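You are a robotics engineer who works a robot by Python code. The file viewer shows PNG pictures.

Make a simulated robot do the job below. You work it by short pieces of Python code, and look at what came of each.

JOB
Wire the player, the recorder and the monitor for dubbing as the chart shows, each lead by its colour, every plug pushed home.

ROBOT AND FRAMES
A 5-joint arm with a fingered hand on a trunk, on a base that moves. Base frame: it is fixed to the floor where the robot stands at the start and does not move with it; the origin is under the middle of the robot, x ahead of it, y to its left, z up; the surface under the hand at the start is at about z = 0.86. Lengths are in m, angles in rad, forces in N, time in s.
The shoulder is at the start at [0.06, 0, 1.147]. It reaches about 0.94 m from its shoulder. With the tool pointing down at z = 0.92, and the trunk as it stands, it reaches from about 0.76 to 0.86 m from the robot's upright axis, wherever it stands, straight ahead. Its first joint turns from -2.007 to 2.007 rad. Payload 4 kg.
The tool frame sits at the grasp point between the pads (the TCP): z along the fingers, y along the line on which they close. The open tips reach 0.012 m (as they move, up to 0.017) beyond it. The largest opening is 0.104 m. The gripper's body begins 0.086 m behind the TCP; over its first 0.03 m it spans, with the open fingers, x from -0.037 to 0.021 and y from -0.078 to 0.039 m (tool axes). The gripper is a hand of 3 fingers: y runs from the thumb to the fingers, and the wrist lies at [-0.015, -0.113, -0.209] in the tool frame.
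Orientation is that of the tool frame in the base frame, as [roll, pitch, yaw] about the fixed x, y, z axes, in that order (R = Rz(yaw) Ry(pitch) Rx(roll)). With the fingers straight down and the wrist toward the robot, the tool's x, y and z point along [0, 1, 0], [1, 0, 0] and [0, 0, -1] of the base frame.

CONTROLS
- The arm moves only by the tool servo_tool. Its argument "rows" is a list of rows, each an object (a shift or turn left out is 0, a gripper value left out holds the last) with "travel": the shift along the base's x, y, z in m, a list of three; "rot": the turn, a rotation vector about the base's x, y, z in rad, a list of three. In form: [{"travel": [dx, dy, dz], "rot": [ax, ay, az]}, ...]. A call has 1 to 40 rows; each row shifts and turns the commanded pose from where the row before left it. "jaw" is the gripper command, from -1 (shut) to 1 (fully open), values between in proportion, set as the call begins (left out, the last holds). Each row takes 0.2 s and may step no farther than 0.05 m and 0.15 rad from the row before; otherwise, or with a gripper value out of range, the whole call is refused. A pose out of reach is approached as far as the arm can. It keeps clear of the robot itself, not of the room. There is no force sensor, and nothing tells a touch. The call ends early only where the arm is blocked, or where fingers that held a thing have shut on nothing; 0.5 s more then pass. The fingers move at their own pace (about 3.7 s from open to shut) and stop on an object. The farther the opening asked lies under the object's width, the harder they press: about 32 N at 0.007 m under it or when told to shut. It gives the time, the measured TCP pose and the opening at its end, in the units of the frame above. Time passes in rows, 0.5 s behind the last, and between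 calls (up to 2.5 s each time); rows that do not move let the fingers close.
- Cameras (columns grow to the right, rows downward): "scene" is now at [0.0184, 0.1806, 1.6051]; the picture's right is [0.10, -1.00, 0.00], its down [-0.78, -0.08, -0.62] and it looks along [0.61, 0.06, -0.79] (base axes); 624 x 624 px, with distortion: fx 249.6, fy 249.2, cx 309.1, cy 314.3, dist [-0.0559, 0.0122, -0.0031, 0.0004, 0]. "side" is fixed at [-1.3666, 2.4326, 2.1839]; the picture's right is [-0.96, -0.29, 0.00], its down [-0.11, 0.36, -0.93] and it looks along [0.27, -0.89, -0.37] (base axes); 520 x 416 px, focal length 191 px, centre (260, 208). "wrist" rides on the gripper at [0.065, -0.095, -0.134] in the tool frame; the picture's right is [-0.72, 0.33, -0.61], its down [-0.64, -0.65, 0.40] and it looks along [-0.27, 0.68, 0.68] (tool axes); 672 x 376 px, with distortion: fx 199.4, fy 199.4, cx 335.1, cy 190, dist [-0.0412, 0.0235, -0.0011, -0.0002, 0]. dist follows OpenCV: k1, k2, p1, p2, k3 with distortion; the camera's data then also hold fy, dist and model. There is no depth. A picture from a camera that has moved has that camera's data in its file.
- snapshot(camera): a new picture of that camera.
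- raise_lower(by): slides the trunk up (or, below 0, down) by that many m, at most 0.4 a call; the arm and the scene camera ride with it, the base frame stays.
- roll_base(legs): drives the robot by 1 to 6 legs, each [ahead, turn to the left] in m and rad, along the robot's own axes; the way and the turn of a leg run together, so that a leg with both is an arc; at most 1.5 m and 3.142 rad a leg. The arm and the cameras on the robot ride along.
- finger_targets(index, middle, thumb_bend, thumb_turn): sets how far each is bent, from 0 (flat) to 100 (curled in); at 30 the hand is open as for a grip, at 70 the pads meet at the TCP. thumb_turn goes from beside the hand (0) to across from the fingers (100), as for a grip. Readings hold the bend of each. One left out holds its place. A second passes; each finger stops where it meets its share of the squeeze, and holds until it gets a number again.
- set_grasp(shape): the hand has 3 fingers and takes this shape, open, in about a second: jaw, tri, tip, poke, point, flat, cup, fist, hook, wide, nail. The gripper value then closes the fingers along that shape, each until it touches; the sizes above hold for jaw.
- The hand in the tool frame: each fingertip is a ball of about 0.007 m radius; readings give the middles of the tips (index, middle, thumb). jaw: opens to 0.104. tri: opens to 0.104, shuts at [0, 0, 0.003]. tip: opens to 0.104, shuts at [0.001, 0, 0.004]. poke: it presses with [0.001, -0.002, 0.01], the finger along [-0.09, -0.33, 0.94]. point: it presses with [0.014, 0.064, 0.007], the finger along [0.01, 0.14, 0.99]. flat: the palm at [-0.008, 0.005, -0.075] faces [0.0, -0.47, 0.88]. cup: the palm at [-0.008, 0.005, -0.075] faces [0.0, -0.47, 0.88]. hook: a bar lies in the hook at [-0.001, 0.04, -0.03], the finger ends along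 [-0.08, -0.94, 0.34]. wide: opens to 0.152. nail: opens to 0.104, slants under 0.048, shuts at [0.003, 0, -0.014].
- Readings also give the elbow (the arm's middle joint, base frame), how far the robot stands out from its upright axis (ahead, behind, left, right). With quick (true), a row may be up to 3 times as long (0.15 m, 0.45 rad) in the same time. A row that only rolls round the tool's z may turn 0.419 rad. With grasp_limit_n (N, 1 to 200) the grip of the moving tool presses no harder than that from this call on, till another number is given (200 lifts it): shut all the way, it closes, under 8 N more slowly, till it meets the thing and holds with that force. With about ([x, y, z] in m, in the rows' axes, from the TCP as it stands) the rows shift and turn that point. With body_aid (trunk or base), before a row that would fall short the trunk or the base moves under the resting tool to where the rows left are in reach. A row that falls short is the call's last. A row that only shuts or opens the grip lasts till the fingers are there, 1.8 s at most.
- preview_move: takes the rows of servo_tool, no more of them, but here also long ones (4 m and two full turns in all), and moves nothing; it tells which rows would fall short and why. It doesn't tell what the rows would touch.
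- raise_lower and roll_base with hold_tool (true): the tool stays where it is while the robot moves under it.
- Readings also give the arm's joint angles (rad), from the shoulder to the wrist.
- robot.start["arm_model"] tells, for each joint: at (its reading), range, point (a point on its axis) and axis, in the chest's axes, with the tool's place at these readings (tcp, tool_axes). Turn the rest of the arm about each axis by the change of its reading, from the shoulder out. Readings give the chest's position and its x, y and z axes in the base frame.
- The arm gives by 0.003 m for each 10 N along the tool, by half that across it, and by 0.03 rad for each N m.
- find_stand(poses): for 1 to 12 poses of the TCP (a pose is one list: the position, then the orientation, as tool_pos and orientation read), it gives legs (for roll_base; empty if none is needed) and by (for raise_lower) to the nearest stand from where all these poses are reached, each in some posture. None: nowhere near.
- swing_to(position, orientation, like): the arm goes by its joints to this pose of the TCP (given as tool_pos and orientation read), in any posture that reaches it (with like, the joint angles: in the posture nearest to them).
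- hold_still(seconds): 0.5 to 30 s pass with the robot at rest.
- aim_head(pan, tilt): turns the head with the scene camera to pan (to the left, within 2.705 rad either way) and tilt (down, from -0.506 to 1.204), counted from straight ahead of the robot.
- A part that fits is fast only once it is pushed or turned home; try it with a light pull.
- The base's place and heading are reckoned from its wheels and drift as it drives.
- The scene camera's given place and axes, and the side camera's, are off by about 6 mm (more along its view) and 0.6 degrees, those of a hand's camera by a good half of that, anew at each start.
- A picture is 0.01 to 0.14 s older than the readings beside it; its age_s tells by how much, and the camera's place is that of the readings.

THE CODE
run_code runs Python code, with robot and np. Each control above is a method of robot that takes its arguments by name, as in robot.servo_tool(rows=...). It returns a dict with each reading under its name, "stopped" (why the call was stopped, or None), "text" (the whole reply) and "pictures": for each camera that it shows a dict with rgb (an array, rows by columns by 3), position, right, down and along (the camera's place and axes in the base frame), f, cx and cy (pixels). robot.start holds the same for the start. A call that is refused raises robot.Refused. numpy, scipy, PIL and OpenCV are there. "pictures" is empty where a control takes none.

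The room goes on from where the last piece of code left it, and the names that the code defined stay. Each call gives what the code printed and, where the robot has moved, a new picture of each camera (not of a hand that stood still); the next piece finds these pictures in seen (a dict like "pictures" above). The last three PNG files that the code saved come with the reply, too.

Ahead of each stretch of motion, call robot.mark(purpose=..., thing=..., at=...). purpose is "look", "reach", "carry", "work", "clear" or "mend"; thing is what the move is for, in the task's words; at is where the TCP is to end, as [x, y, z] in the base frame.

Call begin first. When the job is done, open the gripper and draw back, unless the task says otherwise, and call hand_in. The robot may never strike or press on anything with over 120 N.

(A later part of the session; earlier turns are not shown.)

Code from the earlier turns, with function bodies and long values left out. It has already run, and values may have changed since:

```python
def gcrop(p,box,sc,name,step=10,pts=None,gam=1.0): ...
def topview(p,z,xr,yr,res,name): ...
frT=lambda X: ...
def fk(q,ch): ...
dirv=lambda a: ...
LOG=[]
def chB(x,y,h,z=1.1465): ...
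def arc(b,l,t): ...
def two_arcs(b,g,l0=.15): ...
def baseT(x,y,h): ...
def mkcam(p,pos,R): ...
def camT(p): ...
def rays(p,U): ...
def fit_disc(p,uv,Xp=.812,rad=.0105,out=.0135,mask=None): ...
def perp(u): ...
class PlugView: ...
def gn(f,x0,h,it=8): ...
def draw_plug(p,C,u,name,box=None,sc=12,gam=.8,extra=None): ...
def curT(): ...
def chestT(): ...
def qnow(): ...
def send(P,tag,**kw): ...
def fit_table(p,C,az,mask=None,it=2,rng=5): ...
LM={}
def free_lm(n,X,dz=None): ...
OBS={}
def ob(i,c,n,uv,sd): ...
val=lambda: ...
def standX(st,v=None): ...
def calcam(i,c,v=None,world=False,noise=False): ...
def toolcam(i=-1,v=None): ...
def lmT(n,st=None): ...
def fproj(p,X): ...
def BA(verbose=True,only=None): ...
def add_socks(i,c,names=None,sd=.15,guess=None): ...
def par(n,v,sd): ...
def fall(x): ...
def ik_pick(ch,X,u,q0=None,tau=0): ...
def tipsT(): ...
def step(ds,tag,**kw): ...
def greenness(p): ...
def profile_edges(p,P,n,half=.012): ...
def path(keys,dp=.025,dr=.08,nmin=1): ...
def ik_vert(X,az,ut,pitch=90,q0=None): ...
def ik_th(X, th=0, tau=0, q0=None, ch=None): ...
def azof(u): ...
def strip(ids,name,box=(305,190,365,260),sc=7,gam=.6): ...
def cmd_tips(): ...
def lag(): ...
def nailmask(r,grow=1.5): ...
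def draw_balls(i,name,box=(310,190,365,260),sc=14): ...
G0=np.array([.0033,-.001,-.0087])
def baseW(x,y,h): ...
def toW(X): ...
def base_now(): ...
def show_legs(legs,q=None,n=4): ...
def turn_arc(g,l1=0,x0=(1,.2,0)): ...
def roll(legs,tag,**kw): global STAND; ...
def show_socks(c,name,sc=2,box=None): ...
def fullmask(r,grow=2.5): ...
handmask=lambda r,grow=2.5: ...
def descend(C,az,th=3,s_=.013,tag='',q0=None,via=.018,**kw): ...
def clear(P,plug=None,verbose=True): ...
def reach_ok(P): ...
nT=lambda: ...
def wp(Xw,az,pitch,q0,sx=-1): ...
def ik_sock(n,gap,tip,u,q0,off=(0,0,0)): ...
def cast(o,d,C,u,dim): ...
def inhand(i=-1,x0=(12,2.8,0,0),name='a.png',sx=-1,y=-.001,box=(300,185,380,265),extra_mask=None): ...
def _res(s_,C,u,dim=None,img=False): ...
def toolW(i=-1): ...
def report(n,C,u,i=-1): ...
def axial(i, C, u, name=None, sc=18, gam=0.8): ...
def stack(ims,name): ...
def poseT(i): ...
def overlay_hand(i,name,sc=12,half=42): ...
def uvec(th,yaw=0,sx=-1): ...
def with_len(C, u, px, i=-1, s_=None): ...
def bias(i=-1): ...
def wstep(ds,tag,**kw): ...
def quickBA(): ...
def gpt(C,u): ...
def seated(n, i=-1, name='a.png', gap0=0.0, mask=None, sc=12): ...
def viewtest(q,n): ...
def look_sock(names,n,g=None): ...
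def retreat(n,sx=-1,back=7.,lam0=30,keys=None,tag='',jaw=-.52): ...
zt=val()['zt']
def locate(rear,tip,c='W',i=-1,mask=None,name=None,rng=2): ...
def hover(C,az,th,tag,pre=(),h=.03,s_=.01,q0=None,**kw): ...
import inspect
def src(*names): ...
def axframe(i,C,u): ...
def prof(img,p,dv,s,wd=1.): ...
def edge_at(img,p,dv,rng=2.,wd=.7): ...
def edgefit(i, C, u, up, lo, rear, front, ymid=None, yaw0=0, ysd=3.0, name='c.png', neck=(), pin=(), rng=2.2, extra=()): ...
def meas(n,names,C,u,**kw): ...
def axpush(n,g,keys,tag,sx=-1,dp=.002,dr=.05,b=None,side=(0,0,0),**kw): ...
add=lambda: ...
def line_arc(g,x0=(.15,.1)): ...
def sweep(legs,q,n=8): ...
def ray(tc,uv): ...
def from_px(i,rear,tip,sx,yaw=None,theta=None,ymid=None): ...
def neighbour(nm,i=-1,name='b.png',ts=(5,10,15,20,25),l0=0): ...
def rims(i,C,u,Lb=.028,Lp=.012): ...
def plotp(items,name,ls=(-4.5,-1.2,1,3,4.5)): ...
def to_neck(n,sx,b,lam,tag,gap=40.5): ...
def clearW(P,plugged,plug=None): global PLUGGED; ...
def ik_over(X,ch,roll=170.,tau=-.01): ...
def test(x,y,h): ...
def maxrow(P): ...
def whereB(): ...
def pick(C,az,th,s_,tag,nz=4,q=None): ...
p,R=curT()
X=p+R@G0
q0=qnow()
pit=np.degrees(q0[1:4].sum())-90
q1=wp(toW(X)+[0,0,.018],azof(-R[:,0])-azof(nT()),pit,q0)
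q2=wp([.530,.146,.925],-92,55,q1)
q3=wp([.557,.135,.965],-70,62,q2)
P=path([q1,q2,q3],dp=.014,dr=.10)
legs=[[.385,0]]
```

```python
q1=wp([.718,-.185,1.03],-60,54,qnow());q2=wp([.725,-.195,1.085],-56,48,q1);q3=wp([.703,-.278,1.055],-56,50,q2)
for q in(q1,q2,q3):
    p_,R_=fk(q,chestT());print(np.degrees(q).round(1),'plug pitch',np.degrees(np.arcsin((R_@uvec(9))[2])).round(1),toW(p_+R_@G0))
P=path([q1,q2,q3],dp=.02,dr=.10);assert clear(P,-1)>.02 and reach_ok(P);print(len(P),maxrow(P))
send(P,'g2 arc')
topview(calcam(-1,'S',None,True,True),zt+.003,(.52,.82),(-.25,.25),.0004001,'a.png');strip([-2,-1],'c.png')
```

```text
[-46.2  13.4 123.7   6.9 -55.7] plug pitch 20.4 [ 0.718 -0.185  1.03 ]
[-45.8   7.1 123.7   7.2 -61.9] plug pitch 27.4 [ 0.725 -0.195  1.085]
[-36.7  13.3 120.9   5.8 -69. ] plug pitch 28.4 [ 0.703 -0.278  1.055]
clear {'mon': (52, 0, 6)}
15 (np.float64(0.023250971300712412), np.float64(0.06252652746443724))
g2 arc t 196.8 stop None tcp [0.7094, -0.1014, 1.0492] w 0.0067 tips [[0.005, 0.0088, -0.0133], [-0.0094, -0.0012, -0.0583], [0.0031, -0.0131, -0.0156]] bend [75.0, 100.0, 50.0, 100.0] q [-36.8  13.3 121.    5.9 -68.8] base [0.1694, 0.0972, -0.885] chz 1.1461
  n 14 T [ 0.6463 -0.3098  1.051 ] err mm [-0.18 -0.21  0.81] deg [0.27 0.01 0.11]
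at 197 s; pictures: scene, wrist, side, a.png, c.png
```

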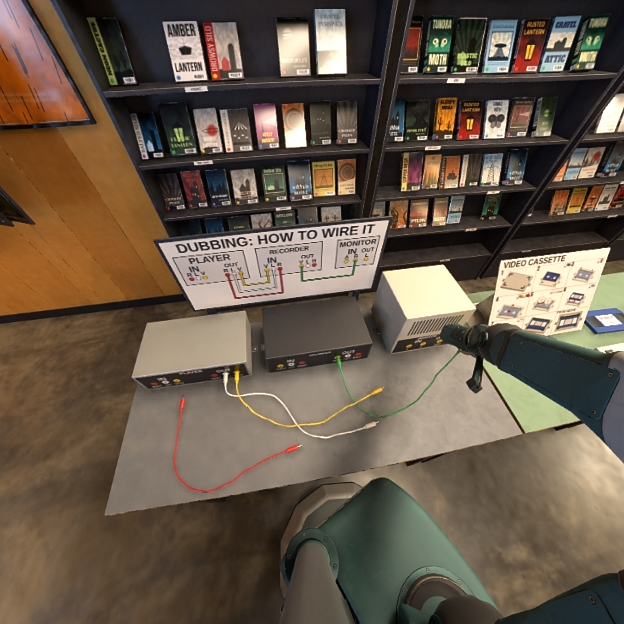

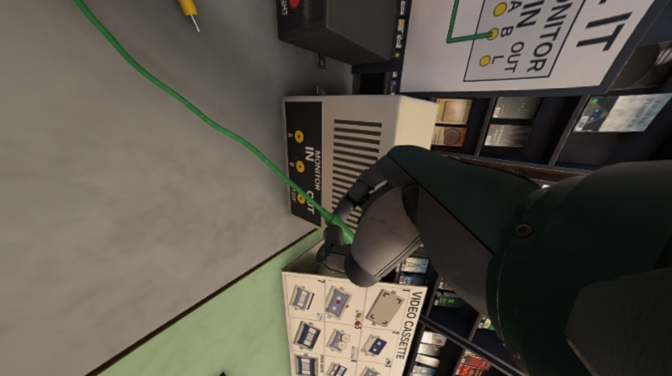

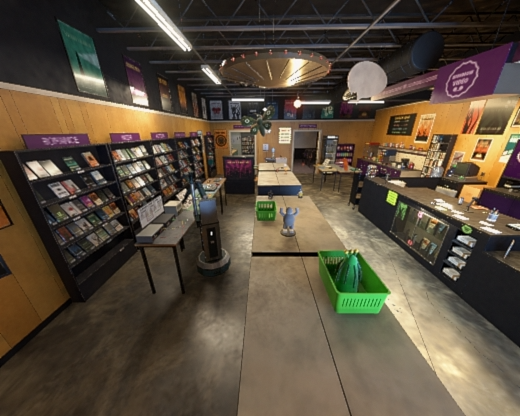

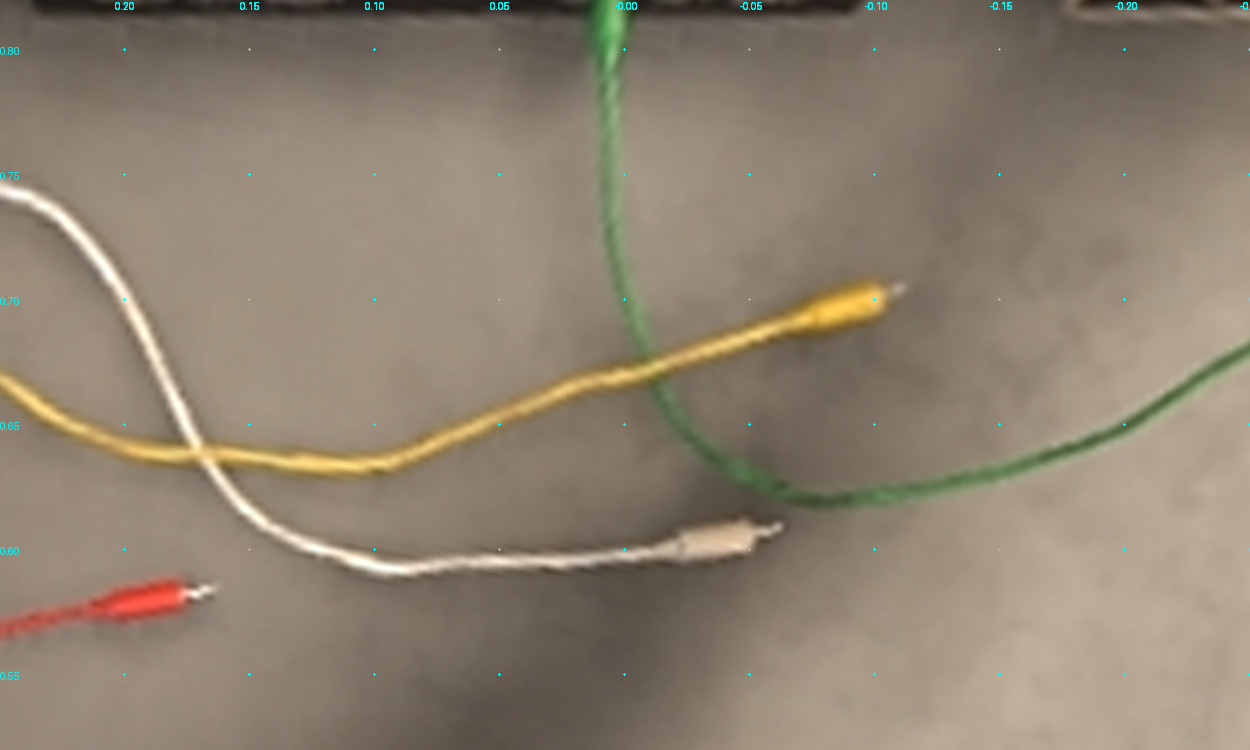

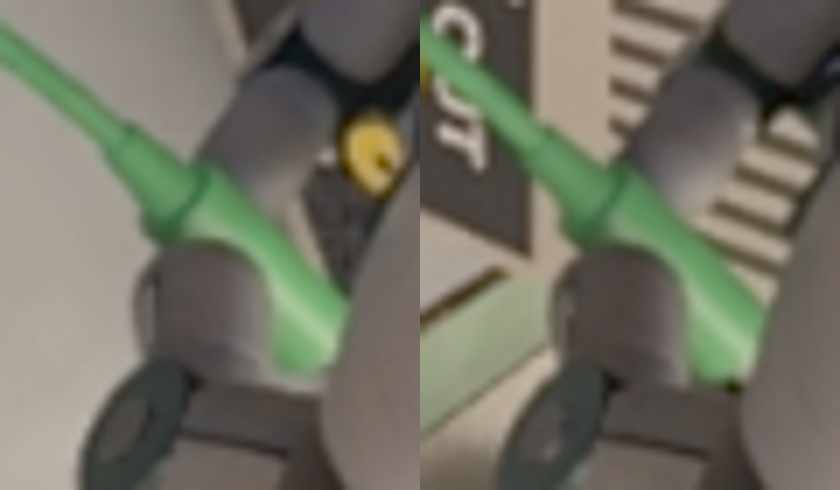

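```python
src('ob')
add_socks(-1,'W',['mA','mB'],.2);add_socks(-1,'S',['iR','iL','iV','pR','rV','rL','rR','oL','oR','mA','mB'],.3)
Ch,uh=np.array([.012,-.001,-.013]),uvec(9,-1)
for k in range(2):Ch,uh=edgefit(82,Ch,uh,up=range(4,26,3),lo=[0,2],rear=[-3,0,2],front=[3,4.5,5.5],neck=[-8,-5],ysd=30,name='a.png')
C3,u3=edgefit(83,Ch,uh,up=range(4,16,3),lo=[0,2],rear=[-3,0,2],front=[3,4.5,5.5],neck=[-8,-5],ysd=30,name='b.png')
C4,u4=edgefit(80,Ch,uh,up=range(4,26,3),lo=[0,2],rear=[-3,0,2],front=[3,4.5,5.5],neck=[-8,-5],ysd=30,name='c.png')
p,R=toolW(80);print('on table pitch',np.degrees(np.arcsin((R@u4)[2])),(p+R@C4)[2])
```

```text
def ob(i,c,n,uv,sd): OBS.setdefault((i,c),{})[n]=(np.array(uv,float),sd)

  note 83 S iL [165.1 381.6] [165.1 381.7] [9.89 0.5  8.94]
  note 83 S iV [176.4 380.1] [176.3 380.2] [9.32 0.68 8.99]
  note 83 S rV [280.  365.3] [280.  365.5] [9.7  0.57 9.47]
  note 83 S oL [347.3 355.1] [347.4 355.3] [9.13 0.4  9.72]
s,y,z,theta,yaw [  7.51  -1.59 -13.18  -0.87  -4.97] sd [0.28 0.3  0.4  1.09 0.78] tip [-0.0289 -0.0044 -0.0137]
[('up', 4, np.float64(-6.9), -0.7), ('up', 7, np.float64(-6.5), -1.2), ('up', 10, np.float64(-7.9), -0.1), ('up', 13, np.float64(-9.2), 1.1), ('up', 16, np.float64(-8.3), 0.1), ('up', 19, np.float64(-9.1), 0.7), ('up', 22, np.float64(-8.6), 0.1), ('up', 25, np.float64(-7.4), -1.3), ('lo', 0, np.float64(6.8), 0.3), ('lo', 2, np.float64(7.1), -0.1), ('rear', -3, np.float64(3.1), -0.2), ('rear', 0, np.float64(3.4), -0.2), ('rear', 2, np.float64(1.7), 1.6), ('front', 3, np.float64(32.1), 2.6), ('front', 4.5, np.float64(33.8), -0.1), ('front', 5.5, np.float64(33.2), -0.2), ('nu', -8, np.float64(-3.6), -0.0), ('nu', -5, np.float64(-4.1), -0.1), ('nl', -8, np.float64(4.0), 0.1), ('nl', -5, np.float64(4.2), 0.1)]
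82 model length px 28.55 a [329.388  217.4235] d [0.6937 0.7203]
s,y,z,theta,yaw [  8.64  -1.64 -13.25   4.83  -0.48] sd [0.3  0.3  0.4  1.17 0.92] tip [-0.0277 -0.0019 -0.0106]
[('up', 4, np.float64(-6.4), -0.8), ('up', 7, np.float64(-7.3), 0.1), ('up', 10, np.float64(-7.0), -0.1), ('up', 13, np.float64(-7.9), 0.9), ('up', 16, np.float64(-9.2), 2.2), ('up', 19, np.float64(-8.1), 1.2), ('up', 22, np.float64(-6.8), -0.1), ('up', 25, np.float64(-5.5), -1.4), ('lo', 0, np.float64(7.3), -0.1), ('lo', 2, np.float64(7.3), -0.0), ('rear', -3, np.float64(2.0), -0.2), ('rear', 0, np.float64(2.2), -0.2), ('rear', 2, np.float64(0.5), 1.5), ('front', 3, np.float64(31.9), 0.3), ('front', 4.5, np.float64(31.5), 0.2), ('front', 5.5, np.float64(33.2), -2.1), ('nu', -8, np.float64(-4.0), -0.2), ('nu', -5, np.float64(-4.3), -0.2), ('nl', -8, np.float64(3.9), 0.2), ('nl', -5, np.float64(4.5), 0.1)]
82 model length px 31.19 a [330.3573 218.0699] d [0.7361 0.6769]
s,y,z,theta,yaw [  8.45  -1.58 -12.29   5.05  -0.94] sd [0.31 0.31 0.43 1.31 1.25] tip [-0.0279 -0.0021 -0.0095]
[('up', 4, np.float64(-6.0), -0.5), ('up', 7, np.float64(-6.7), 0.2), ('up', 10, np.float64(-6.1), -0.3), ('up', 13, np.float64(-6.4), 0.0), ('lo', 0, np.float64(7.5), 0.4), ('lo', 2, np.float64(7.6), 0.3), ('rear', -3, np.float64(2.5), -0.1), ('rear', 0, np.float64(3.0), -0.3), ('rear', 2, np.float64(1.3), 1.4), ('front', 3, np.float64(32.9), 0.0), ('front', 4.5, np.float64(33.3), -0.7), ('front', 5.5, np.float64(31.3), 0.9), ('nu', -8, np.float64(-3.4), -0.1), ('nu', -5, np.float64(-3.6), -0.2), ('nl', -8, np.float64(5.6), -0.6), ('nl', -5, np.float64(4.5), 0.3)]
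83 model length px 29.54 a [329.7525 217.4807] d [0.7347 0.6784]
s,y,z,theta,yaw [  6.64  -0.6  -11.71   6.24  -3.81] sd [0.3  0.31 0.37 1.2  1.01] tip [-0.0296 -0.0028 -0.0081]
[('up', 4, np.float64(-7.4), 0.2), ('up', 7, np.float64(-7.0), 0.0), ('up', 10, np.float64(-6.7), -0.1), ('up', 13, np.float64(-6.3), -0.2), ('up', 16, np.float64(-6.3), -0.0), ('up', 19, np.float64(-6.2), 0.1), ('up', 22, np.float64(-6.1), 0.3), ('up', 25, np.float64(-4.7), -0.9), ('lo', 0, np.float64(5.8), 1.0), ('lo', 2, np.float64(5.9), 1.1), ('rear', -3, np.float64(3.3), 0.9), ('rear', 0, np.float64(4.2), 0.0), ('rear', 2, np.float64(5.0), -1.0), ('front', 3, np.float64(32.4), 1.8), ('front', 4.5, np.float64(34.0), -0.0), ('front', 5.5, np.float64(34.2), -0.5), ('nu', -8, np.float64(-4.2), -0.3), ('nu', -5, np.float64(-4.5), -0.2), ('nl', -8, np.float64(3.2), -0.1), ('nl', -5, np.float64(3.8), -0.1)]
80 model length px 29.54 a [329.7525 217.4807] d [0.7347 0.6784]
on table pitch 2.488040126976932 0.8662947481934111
at 197 s; pictures: a.png, b.png, c.png
```

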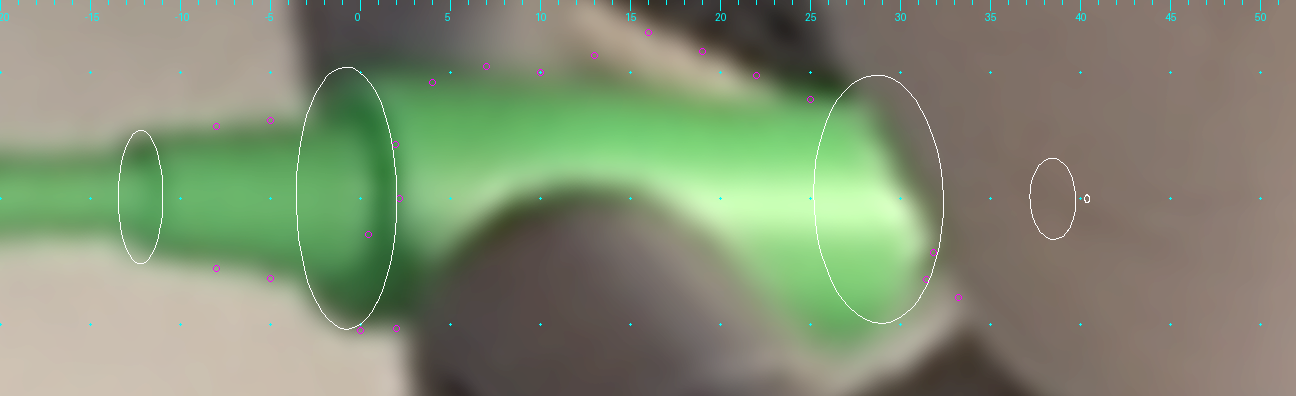

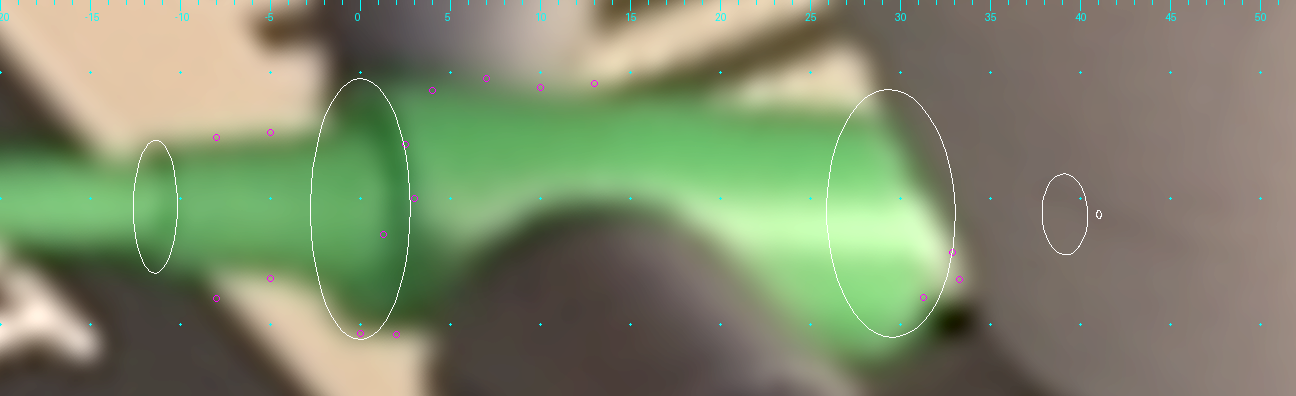

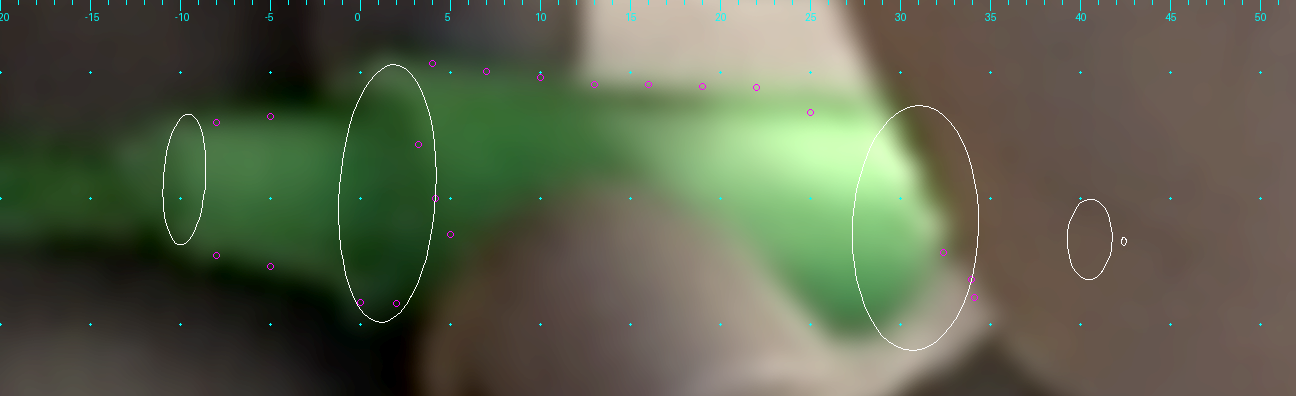

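```python
del OBS[(82,'W')]['mA'],OBS[(82,'W')]['mB'];BA(0);print(LM['mB'](val()),bias()*1e3)
uh=uvec(7,-2);Ch=np.array([.0035,-.0016,-.012])-uh*.0085;tip=Ch+uh*.04
q1=wp([.698,-.315,.99],-52,56,qnow());q2=wp([.705,-.32,.93],-38,68,q1);q3=wp([.738,-.293,.903],-12,76,q2)
q4=ik_sock('mB',.011,tip,uvec(14,-2),q3)
for q in(q1,q2,q3,q4):
    p_,R_=fk(q,chestT());print(np.degrees(q).round(1),'plug pitch',np.degrees(np.arcsin((R_@uh)[2])).round(1),round(azof(R_@uh)-azof(nT()),1),toW(p_+R_@G0))
P=path([q1,q2,q3,q4],dp=.018,dr=.09);assert clear(P,-1)>.008 and reach_ok(P);print(len(P),maxrow(P))
send(P,'g2 carry');show_socks('W','b.png');stack([axial(83,Ch,uh),axial(-1,Ch,uh)],'a.png');print(lag())
```

```text
[ 0.8144 -0.2785  0.8998] [ 0.0502 -0.1467  0.1226]
[-33.2  24.1 115.8   6.1 -73.9] plug pitch 27.0 -57.5 [ 0.698 -0.315  0.99 ]
[-33.6  35.2 105.9  16.9 -84.8] plug pitch 17.2 -43.9 [ 0.705 -0.32   0.93 ]
[ -38.4   41.8   98.3   25.9 -105.2] plug pitch 9.4 -18.2 [ 0.738 -0.293  0.903]
[ -41.    45.9   92.    31.1 -125.6] plug pitch 5.1 4.8 [ 0.7731 -0.2828  0.8942]
clear {'mon': (13, 21, 23), 'table': (20, 21, 1)}
22 (np.float64(0.020113390776797704), np.float64(0.108813577158535))
g2 carry t 201.4 stop None tcp [0.7799, -0.0858, 0.8866] w 0.0067 tips [[0.005, 0.0088, -0.0133], [-0.0094, -0.0012, -0.0583], [0.0031, -0.0131, -0.0156]] bend [75.0, 100.0, 50.0, 100.0] q [ -40.9   46.1   92.    31.1 -125.8] base [0.1694, 0.0972, -0.885] chz 1.1461
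  n 21 T [ 0.7194 -0.3141  0.8877] err mm [ 0.79 -0.1  -0.07] deg [0.14 0.33 0.27]
W {'rR': [657.6, 3.3], 'oV': [568.4, 74.1], 'oL': [545.7, 93.1], 'oR': [523.7, 111.9], 'mA': [403.4, 218.9], 'mB': [363.6, 253.8], 'mO': [312.7, 297.8]}
83 model length px 29.23 a [329.3735 217.7381] d [0.7014 0.7128]
-1 model length px 29.23 a [329.3735 217.7381] d [0.7014 0.7128]
[ 0.53 -0.26  0.88]
at 201 s; pictures: scene, wrist, side, b.png, a.png
```

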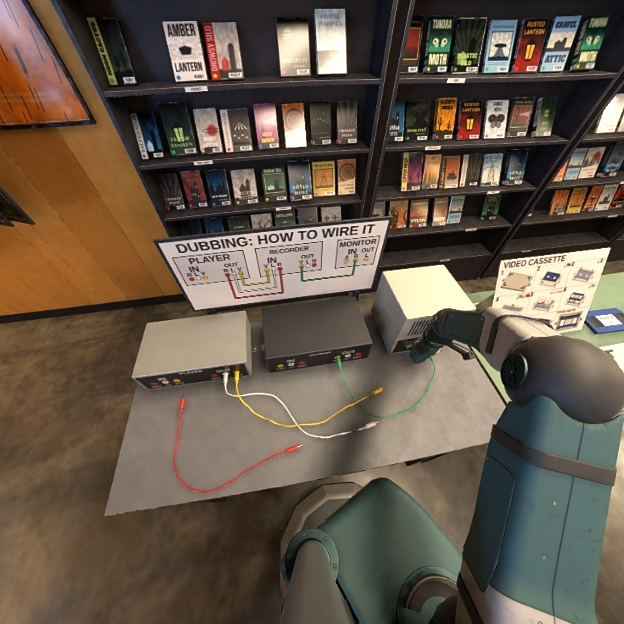

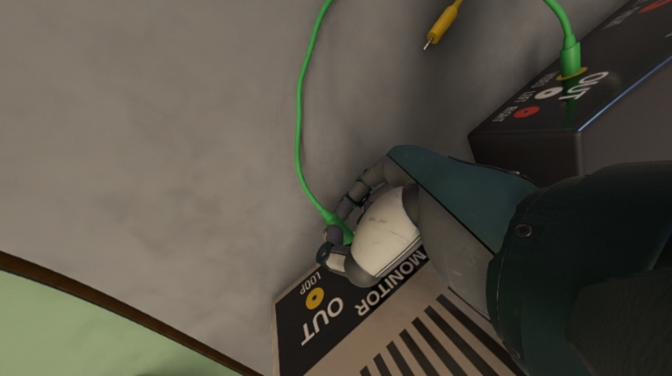

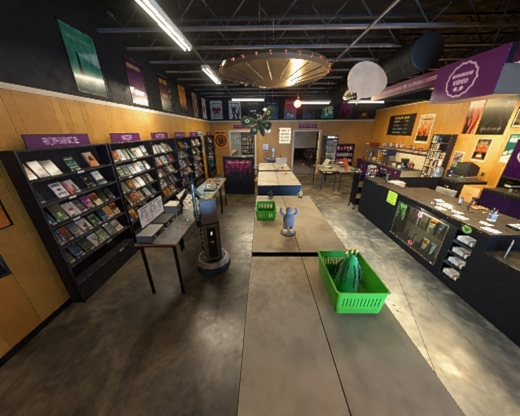

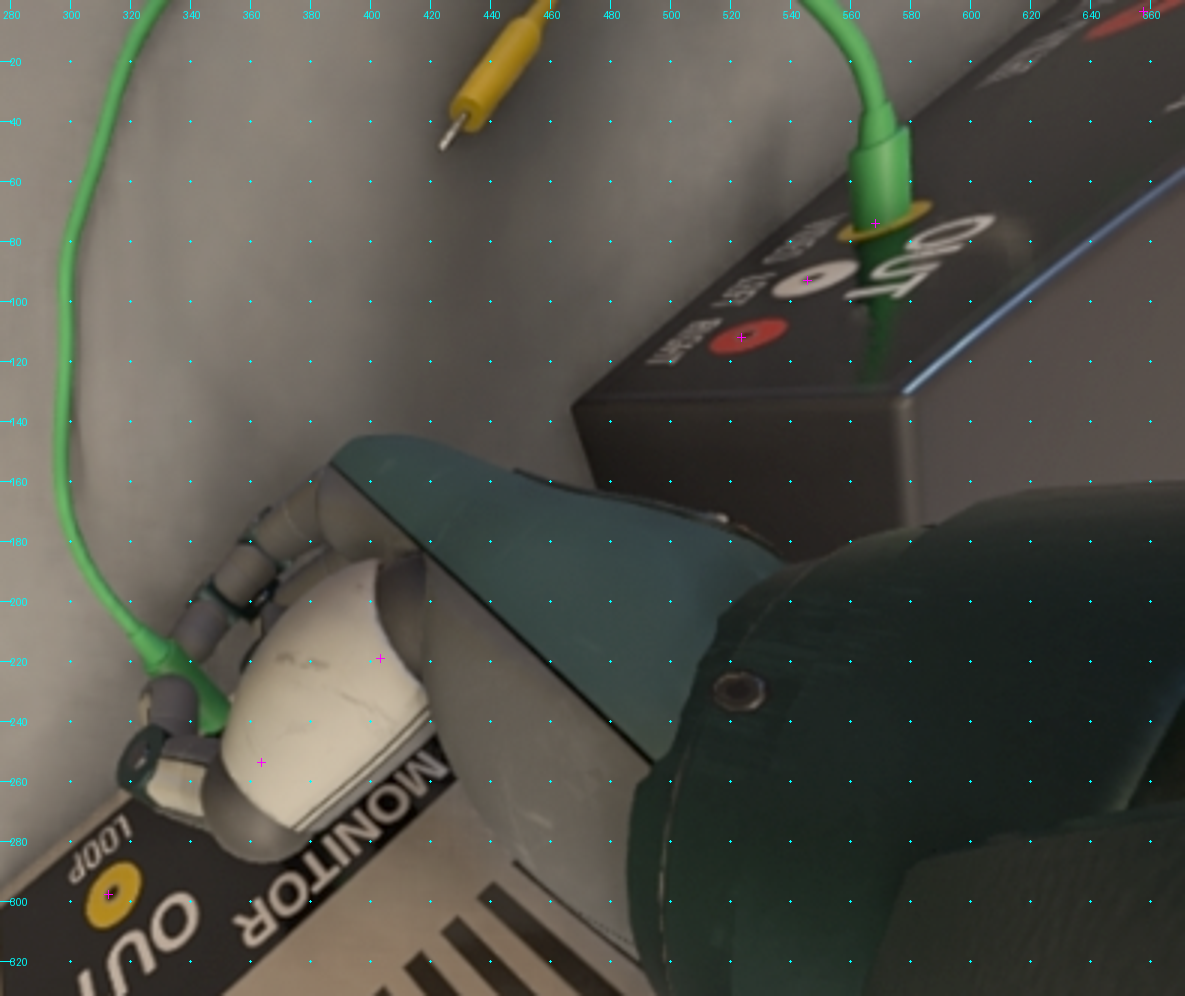

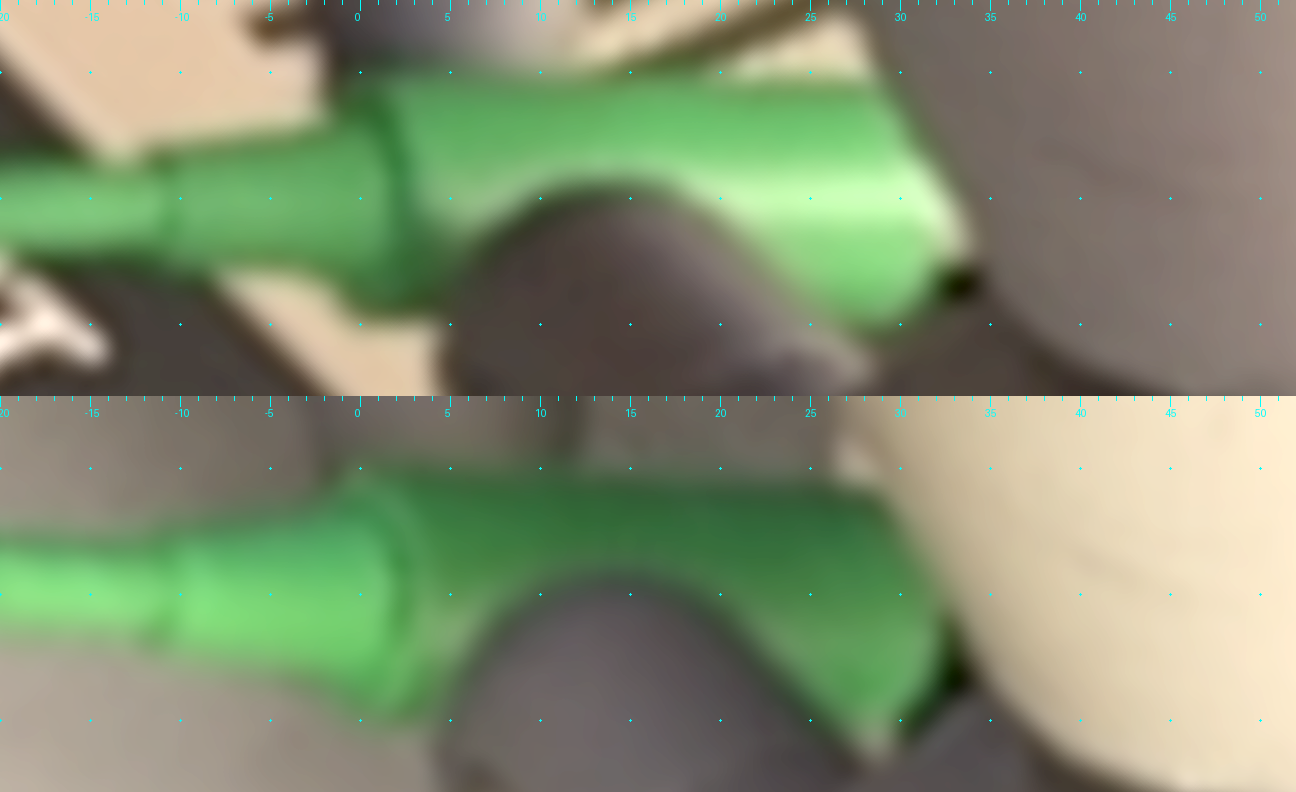

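```python
_edge_plain=edge_at
s_=inspect.getsource(edgefit).replace("s,g=edge_at(img,p,d if rim else n,rng if kind[0]!='p' else 1.5)","s,g=edge2(img,p,d if rim else n,rng,kind)").replace("def edgefit(","def edgefit2(").replace("print([(k,xx,round(y,1),round(float(e*.3),1)) for (k,xx,y,g),e in zip(O,r.fun)])","print(' '.join(f'{k}{xx}:{e*.3:.1f}' for (k,xx,y,g),e in zip(O,r.fun)))")
exec(s_)
COL=np.array([-.5,1,-.5])
def edge2(img,p,dv,rng,kind):
    s=np.arange(-rng-2.5,rng+2.51,.05);I=prof(img,p,dv,s,.7)
    if kind=='rear':y=I@[.3,.59,.11];g=y[20:]-y[:-20];sm=s[10:-10]
    elif kind=='front':g=np.linalg.norm(I[20:]-I[:-20],axis=1);sm=s[10:-10]
    else:y=I@COL;g=(y[40:]-y[:-40])*(1 if kind in('up','nu') else -1);sm=s[20:-20]
    k=np.argmax(np.where(np.abs(sm)<=rng,g,-1e9));return sm[k],g[k]
c0,u0=np.array([.0143,0,-.012]),uvec(1,-5.4)
for i in(50,51,52):
    c_,u_=edgefit2(i,c0,u0,up=range(4,26,3),lo=[2,4],rear=[-2,0,2],front=[2.5,4,5],neck=[-8,-5],ysd=30,name='a.png',rng=1.8);report('oV',c_,u_,i)
add_socks(-1,'W',['oL','oR','mO'],.2);BA(0)
for k in range(2):Ch,uh=edgefit2(-1,Ch,uh,up=range(4,26,3),lo=[1,2],rear=[-2,0,2],front=[2.5,4,5],neck=[-8,-5],ysd=30,name='b.png',rng=1.8);report('mB',Ch,uh)
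print(bias()*1e3)
```

```text
s,y,z,theta,yaw [ 11.02  -1.   -11.28   0.57  -5.75] sd [0.28 0.32 0.4  1.11 0.93] tip [-0.0253 -0.0039 -0.011 ]
up4:-0.1 up7:-0.3 up10:-0.0 up13:-0.0 up16:-0.0 up19:0.1 up22:-0.0 up25:-0.0 lo2:0.4 lo4:0.3 rear-2:0.2 rear0:-0.0 rear2:-0.2 front2.5:0.2 front4:-0.0 front5:-0.1 nu-8:-0.4 nu-5:-0.3 nl-8:0.2 nl-5:0.2
50 model length px 31.01 a [327.1038 215.282 ] d [0.7172 0.6968]
tip - socket mm [-10.64  -3.07   0.95] yaw -4.6 pitch 5.5 | by readings [ -12.77 -292.92    2.3 ]
s,y,z,theta,yaw [ 11.34  -1.   -11.31   2.34  -4.65] sd [0.28 0.32 0.39 1.05 0.91] tip [-0.025  -0.0033 -0.0101]
up4:-0.0 up7:-0.2 up10:-0.2 up13:-0.0 up16:-0.1 up19:-0.0 up22:0.1 up25:-0.0 lo2:0.4 lo4:0.3 rear-2:0.2 rear0:-0.0 rear2:-0.1 front2.5:-0.0 front4:-0.2 front5:0.3 nu-8:-0.3 nu-5:-0.3 nl-8:0.2 nl-5:0.2
51 model length px 31.01 a [327.1038 215.282 ] d [0.7172 0.6968]
tip - socket mm [-1.33 -0.58 -1.54] yaw 3.1 pitch 3.0 | by readings [ -12.87 -293.11    1.25]
s,y,z,theta,yaw [ 12.26  -1.54 -11.65   3.24  -4.59] sd [0.28 0.33 0.4  0.99 0.86] tip [-0.0241 -0.0038 -0.0101]
up4:0.0 up7:-0.2 up10:-0.2 up13:-0.1 up16:-0.1 up19:0.0 up22:0.1 up25:0.1 lo2:0.3 lo4:0.4 rear-2:0.1 rear0:0.0 rear2:-0.1 front2.5:0.1 front4:0.1 front5:-0.1 nu-8:-0.4 nu-5:-0.3 nl-8:0.2 nl-5:0.2
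52 model length px 31.01 a [327.1038 215.282 ] d [0.7172 0.6968]
tip - socket mm [ 2.22 -0.1  -0.54] yaw 2.5 pitch 2.2 | by readings [ -13.75 -293.65    1.36]
s,y,z,theta,yaw [  7.82  -1.56 -11.51   5.89  -5.86] sd [0.3  0.32 0.38 1.11 0.97] tip [-0.0283 -0.0048 -0.0082]
up4:-0.2 up7:-0.2 up10:0.1 up13:-0.0 up16:0.1 up19:0.1 up22:-0.0 up25:-0.2 lo1:0.5 lo2:0.4 rear-2:0.2 rear0:-0.0 rear2:-0.1 front2.5:-0.0 front4:-0.6 front5:1.8 nu-8:-0.5 nu-5:-0.4 nl-8:0.1 nl-5:0.1
-1 model length px 29.23 a [329.3931 217.7774] d [0.7014 0.7128]
tip - socket mm [-9.85 -2.43  0.87] yaw 2.9 pitch 8.2 | by readings [-9.67 -1.82  1.39]
s,y,z,theta,yaw [  8.78  -1.56 -11.55  10.27  -2.18] sd [0.28 0.32 0.39 0.81 0.63] tip [-0.0272 -0.0027 -0.006 ]
up4:-0.3 up7:-0.2 up10:0.1 up13:-0.0 up16:0.1 up19:0.0 up22:0.0 up25:-0.1 lo1:0.4 lo2:0.4 rear-2:0.1 rear0:-0.0 rear2:-0.1 front2.5:0.0 front4:0.0 front5:-0.0 nu-8:-0.6 nu-5:-0.5 nl-8:0.1 nl-5:0.2
-1 model length px 30.01 a [329.7126 218.0631] d [0.6712 0.7413]
tip - socket mm [-10.5   -2.57  -2.34] yaw 2.7 pitch 2.5 | by readings [-10.33  -1.96  -1.82]
[-0.1994 -0.5955 -0.504 ]
at 201 s; pictures: a.png, b.png
```

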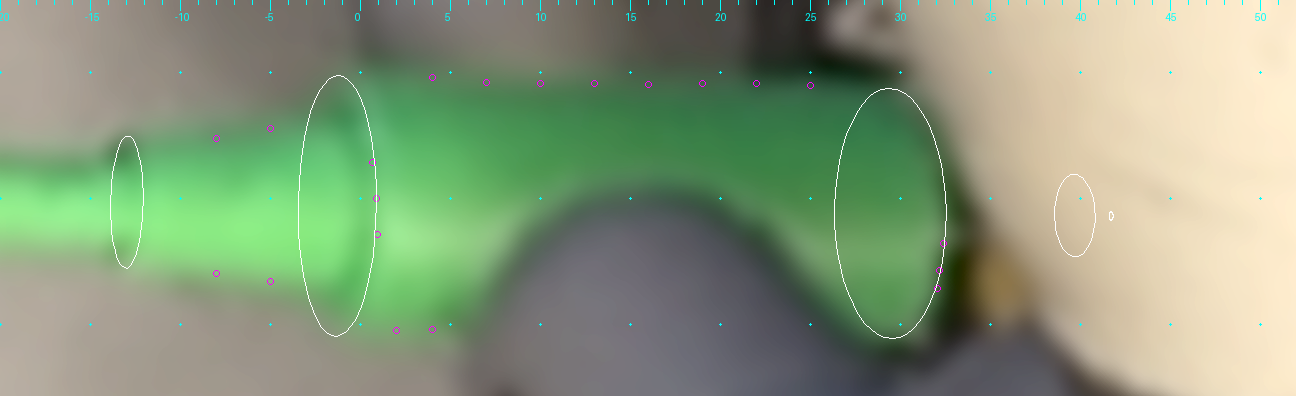

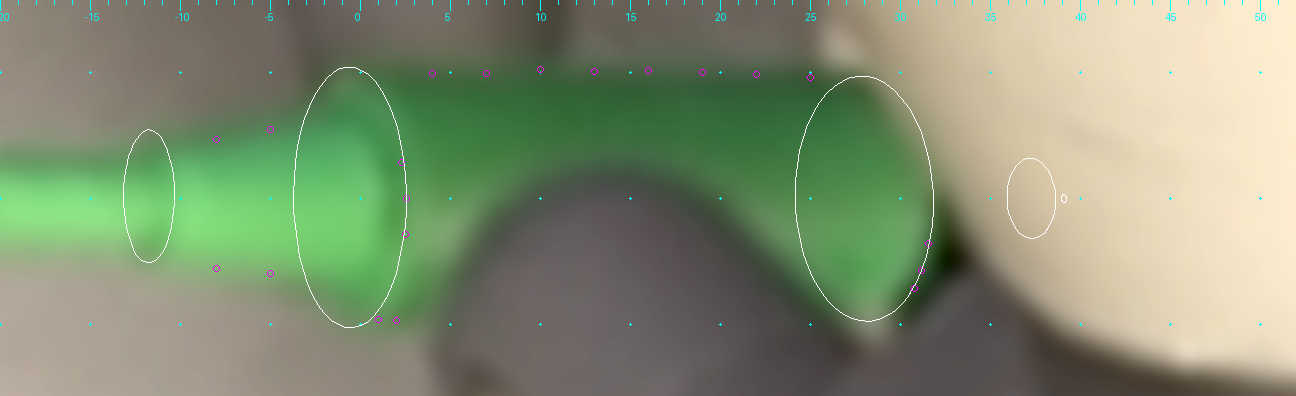

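```python
tip=Ch+uh*.04;b=bias()
qa=ik_sock('mB',.006,tip,uvec(14.5,-1),qnow(),off=-b);qb=ik_sock('mB',.002,tip,uvec(15,-1),qa,off=-b)
P=path([qa,qb],dp=.004,dr=.04);print(np.degrees(qb),len(P));assert clear(P)>.003 and reach_ok(P)
send(P,'g2 near')
def meas(n,names,C,u,**kw):
    k=dict(up=range(4,26,3),lo=[1,2],rear=[-2,0,2],front=[2.5,4,5],neck=[-8,-5],ysd=30,name='a.png',rng=1.6);k.update(kw)
    for j in range(2):C,u=edgefit2(-1,C,u,**k)
    look_sock(names,n,gpt(C,u));d=report(n,C,u);return C,u,d
Ch,uh,d=meas('mB',['oL','oR','mO'],Ch,uh)
```

```text
[ -41.583    46.0652   91.6261   29.8527 -124.9178] 4
clear {'mon': (14, 3, 21), 'table': (20, 0, 1)}
g2 near t 202.4 stop None tcp [0.7886, -0.0795, 0.8881] w 0.0067 tips [[0.005, 0.0088, -0.0133], [-0.0094, -0.0012, -0.0583], [0.0031, -0.0131, -0.0156]] bend [75.0, 100.0, 50.0, 100.0] q [ -41.6   46.1   92.    29.1 -124.5] base [0.1694, 0.0972, -0.885] chz 1.1461
  n 3 T [ 0.7285 -0.3123  0.8896] err mm [ 0.27 -0.45  0.19] deg [ 0.02 -0.22 -0.22]
s,y,z,theta,yaw [  8.92  -1.54 -11.6   10.77  -1.35] sd [0.29 0.33 0.39 0.84 0.62] tip [-0.027  -0.0023 -0.0058]
up4:-0.1 up7:-0.1 up10:0.0 up13:-0.2 up16:-0.1 up19:-0.3 up22:0.2 up25:0.1 lo1:0.6 lo2:0.4 rear-2:0.1 rear0:-0.0 rear2:-0.1 front2.5:0.1 front4:-0.1 front5:0.1 nu-8:-0.5 nu-5:-0.4 nl-8:0.2 nl-5:0.2
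-1 model length px 28.56 a [329.3063 217.5359] d [0.6694 0.7429]
s,y,z,theta,yaw [  8.91  -1.54 -11.59  10.82  -1.37] sd [0.29 0.33 0.39 0.83 0.64] tip [-0.027  -0.0023 -0.0058]
up4:-0.1 up7:-0.1 up10:0.1 up13:-0.2 up16:-0.1 up19:-0.2 up22:0.2 up25:0.1 lo1:0.6 lo2:0.5 rear-2:0.1 rear0:0.0 rear2:-0.1 front2.5:0.1 front4:-0.1 front5:0.1 nu-8:-0.5 nu-5:-0.4 nl-8:0.1 nl-5:0.2
-1 model length px 28.3 a [329.2532 217.4802] d [0.6736 0.7391]
grip - socket [-32.15  -0.97  -1.97] lag [ 0.79 -0.62  1.08]
tip - socket mm [-1.15  0.32 -0.07] yaw 2.4 pitch 3.5 | by readings [-1.66  0.21  0.29]
at 202 s; pictures: scene, wrist, side, a.png
```

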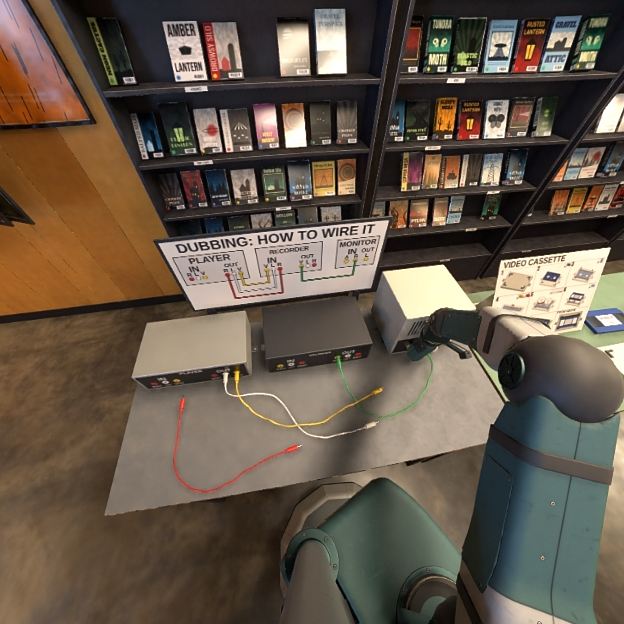

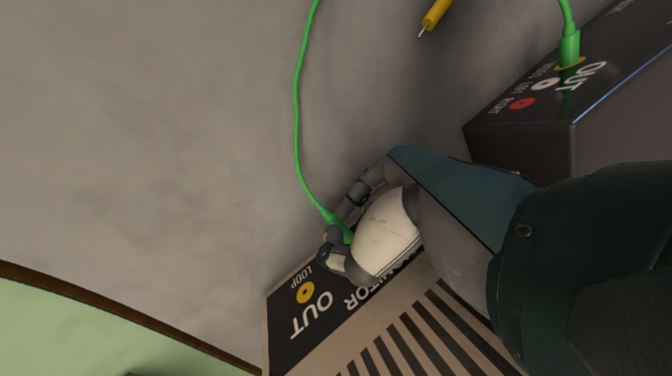

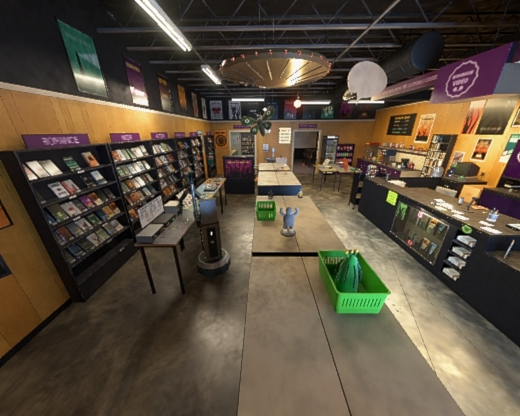

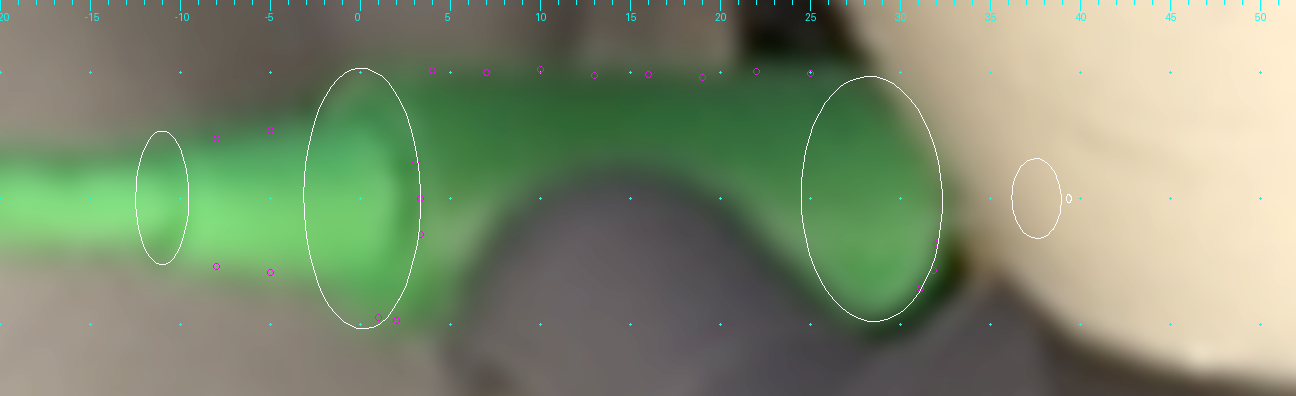

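```python
robot.mark(purpose='work',thing='green plug into monitor IN B',at=frT(curT()[0]+nT()*.012).tolist())
wstep([[1.2,-.2,0],[1.4,-.1,0],[1.6,0,.1],[1.6,0,.1]],'g2 start',jaw=-1,grasp_limit_n=9)
Ch,uh,d=meas('mB',['oL','oR','mO'],Ch,uh)
```

```text
g2 start t 203.4 stop None tcp [0.7913, -0.0797, 0.8873] w 0.0064 tips [[0.0033, 0.0097, -0.014], [-0.0094, -0.0012, -0.0583], [0.0031, -0.0131, -0.0156]] bend [75.0, 100.0, 50.0, 100.0] q [ -41.8   46.6   91.    29.6 -124.3] base [0.1694, 0.0972, -0.885] chz 1.1461
  T [ 0.7328 -0.3115  0.8897] moved mm [4.22 0.81 0.14] deg [ 0.07  0.09 -0.16]
s,y,z,theta,yaw [  9.56  -1.08 -11.39  11.35  -1.69] sd [0.31 0.34 0.4  0.93 0.73] tip [-0.0263 -0.002  -0.0054]
up4:-0.2 up7:-0.2 up10:0.0 up13:-0.2 up16:-0.3 up19:-0.0 up22:0.1 up25:0.1 lo1:0.5 lo2:0.4 rear-2:0.1 rear0:0.0 rear2:-0.1 front2.5:-0.7 front4:0.2 front5:0.2 nu-8:-0.3 nu-5:-0.3 nl-8:0.3 nl-5:0.3
-1 model length px 28.3 a [329.258  217.4869] d [0.6729 0.7397]
s,y,z,theta,yaw [  9.54  -1.07 -11.36  11.21  -1.74] sd [0.31 0.34 0.4  0.96 0.75] tip [-0.0264 -0.002  -0.0054]
up4:-0.2 up7:-0.2 up10:-0.1 up13:-0.1 up16:-0.3 up19:-0.0 up22:0.1 up25:0.2 lo1:0.9 lo2:0.5 rear-2:0.1 rear0:0.0 rear2:-0.1 front2.5:-0.6 front4:0.2 front5:0.2 nu-8:-0.3 nu-5:-0.3 nl-8:0.3 nl-5:0.3
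-1 model length px 28.27 a [328.9399 216.5623] d [0.6638 0.7479]
  note 86 W oL [542.3  80.1] [544.  80.] [9.73 0.71 8.55]
grip - socket [-28.7   -0.51  -2.42] lag [-0.34  1.34  1.03]
tip - socket mm [ 1.69  0.4  -0.64] yaw 1.7 pitch 3.4 | by readings [ 1.99  0.99 -0.14]
at 203 s; pictures: scene, wrist, side, a.png
```

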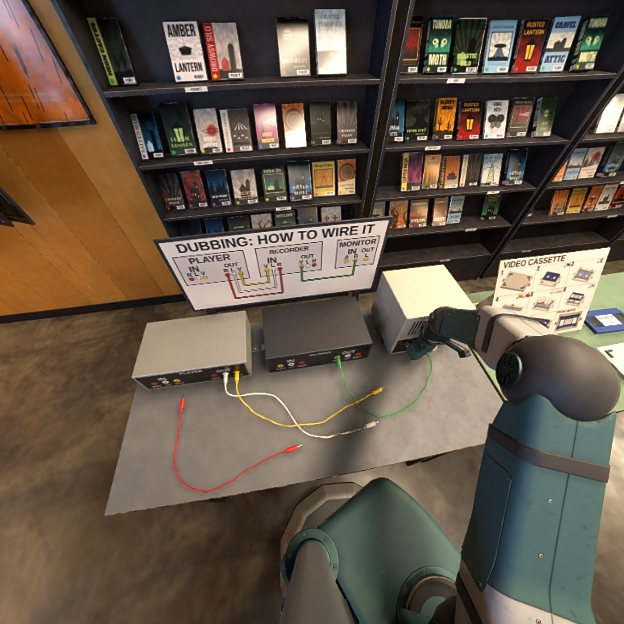

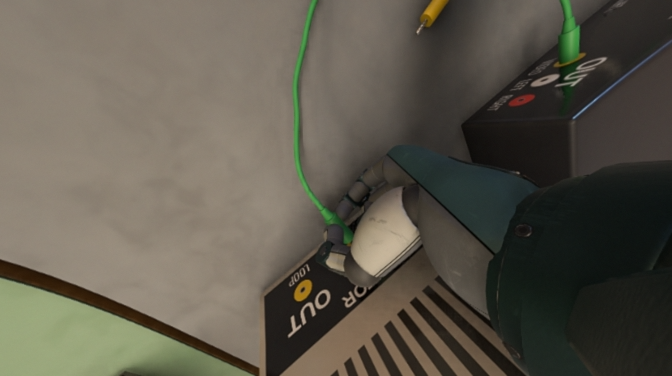

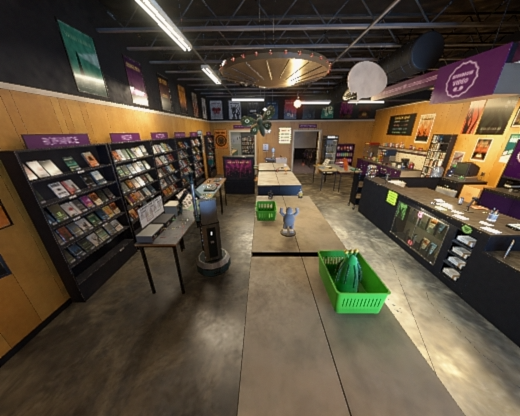

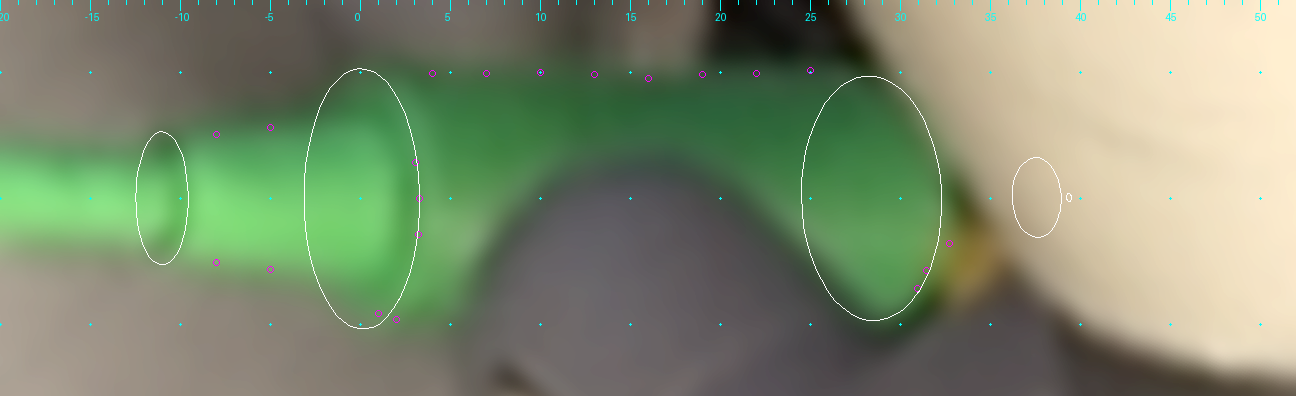

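```python
g=gpt(Ch,uh);b=(bias()*2+bias(-2))/3;print(b*1e3)
axpush('mB',g,[(27.3,17,-1),(24.5,20,-1),(20.5,22,-1)],'g2 push',b=b,side=(0,0,-.3),jaw=-1,grasp_limit_n=10)
look_sock(['oL','oR','mO'],'mB',g);seated('mB',gap0=5);strip([-3,-2,-1],'b.png')
```

```text
[-0.0407 -0.3709 -0.4357]
[ -42.1   44.9   95.1   21.6 -129.5] 8
clear {'mon': (5, 7, 5), 'table': (21, 0, 1)}
g2 push t 205.2 stop None tcp [0.8006, -0.0762, 0.8905] w 0.0064 tips [[0.0033, 0.0097, -0.014], [-0.0094, -0.0012, -0.0583], [0.0031, -0.0131, -0.0156]] bend [75.0, 100.0, 50.0, 100.0] q [ -42.1   45.    95.4   21.1 -129.8] base [0.1694, 0.0972, -0.885] chz 1.1461
  n 7 T [ 0.7421 -0.3119  0.8924] err mm [ 0.2  -0.46 -0.38] deg [-0.06  0.06  0.39]
  note 87 W oL [557.4  96.4] [557.9  95.9] [9.85 0.7  8.58]
grip - socket [-20.21  -0.17  -0.61] lag [-0.2   0.65  0.65]
mB gap mm, side mm, tilt deg [ 5.98 -0.4  -1.51] rms 3.7
at 205 s; pictures: scene, wrist, side, a.png, b.png
```

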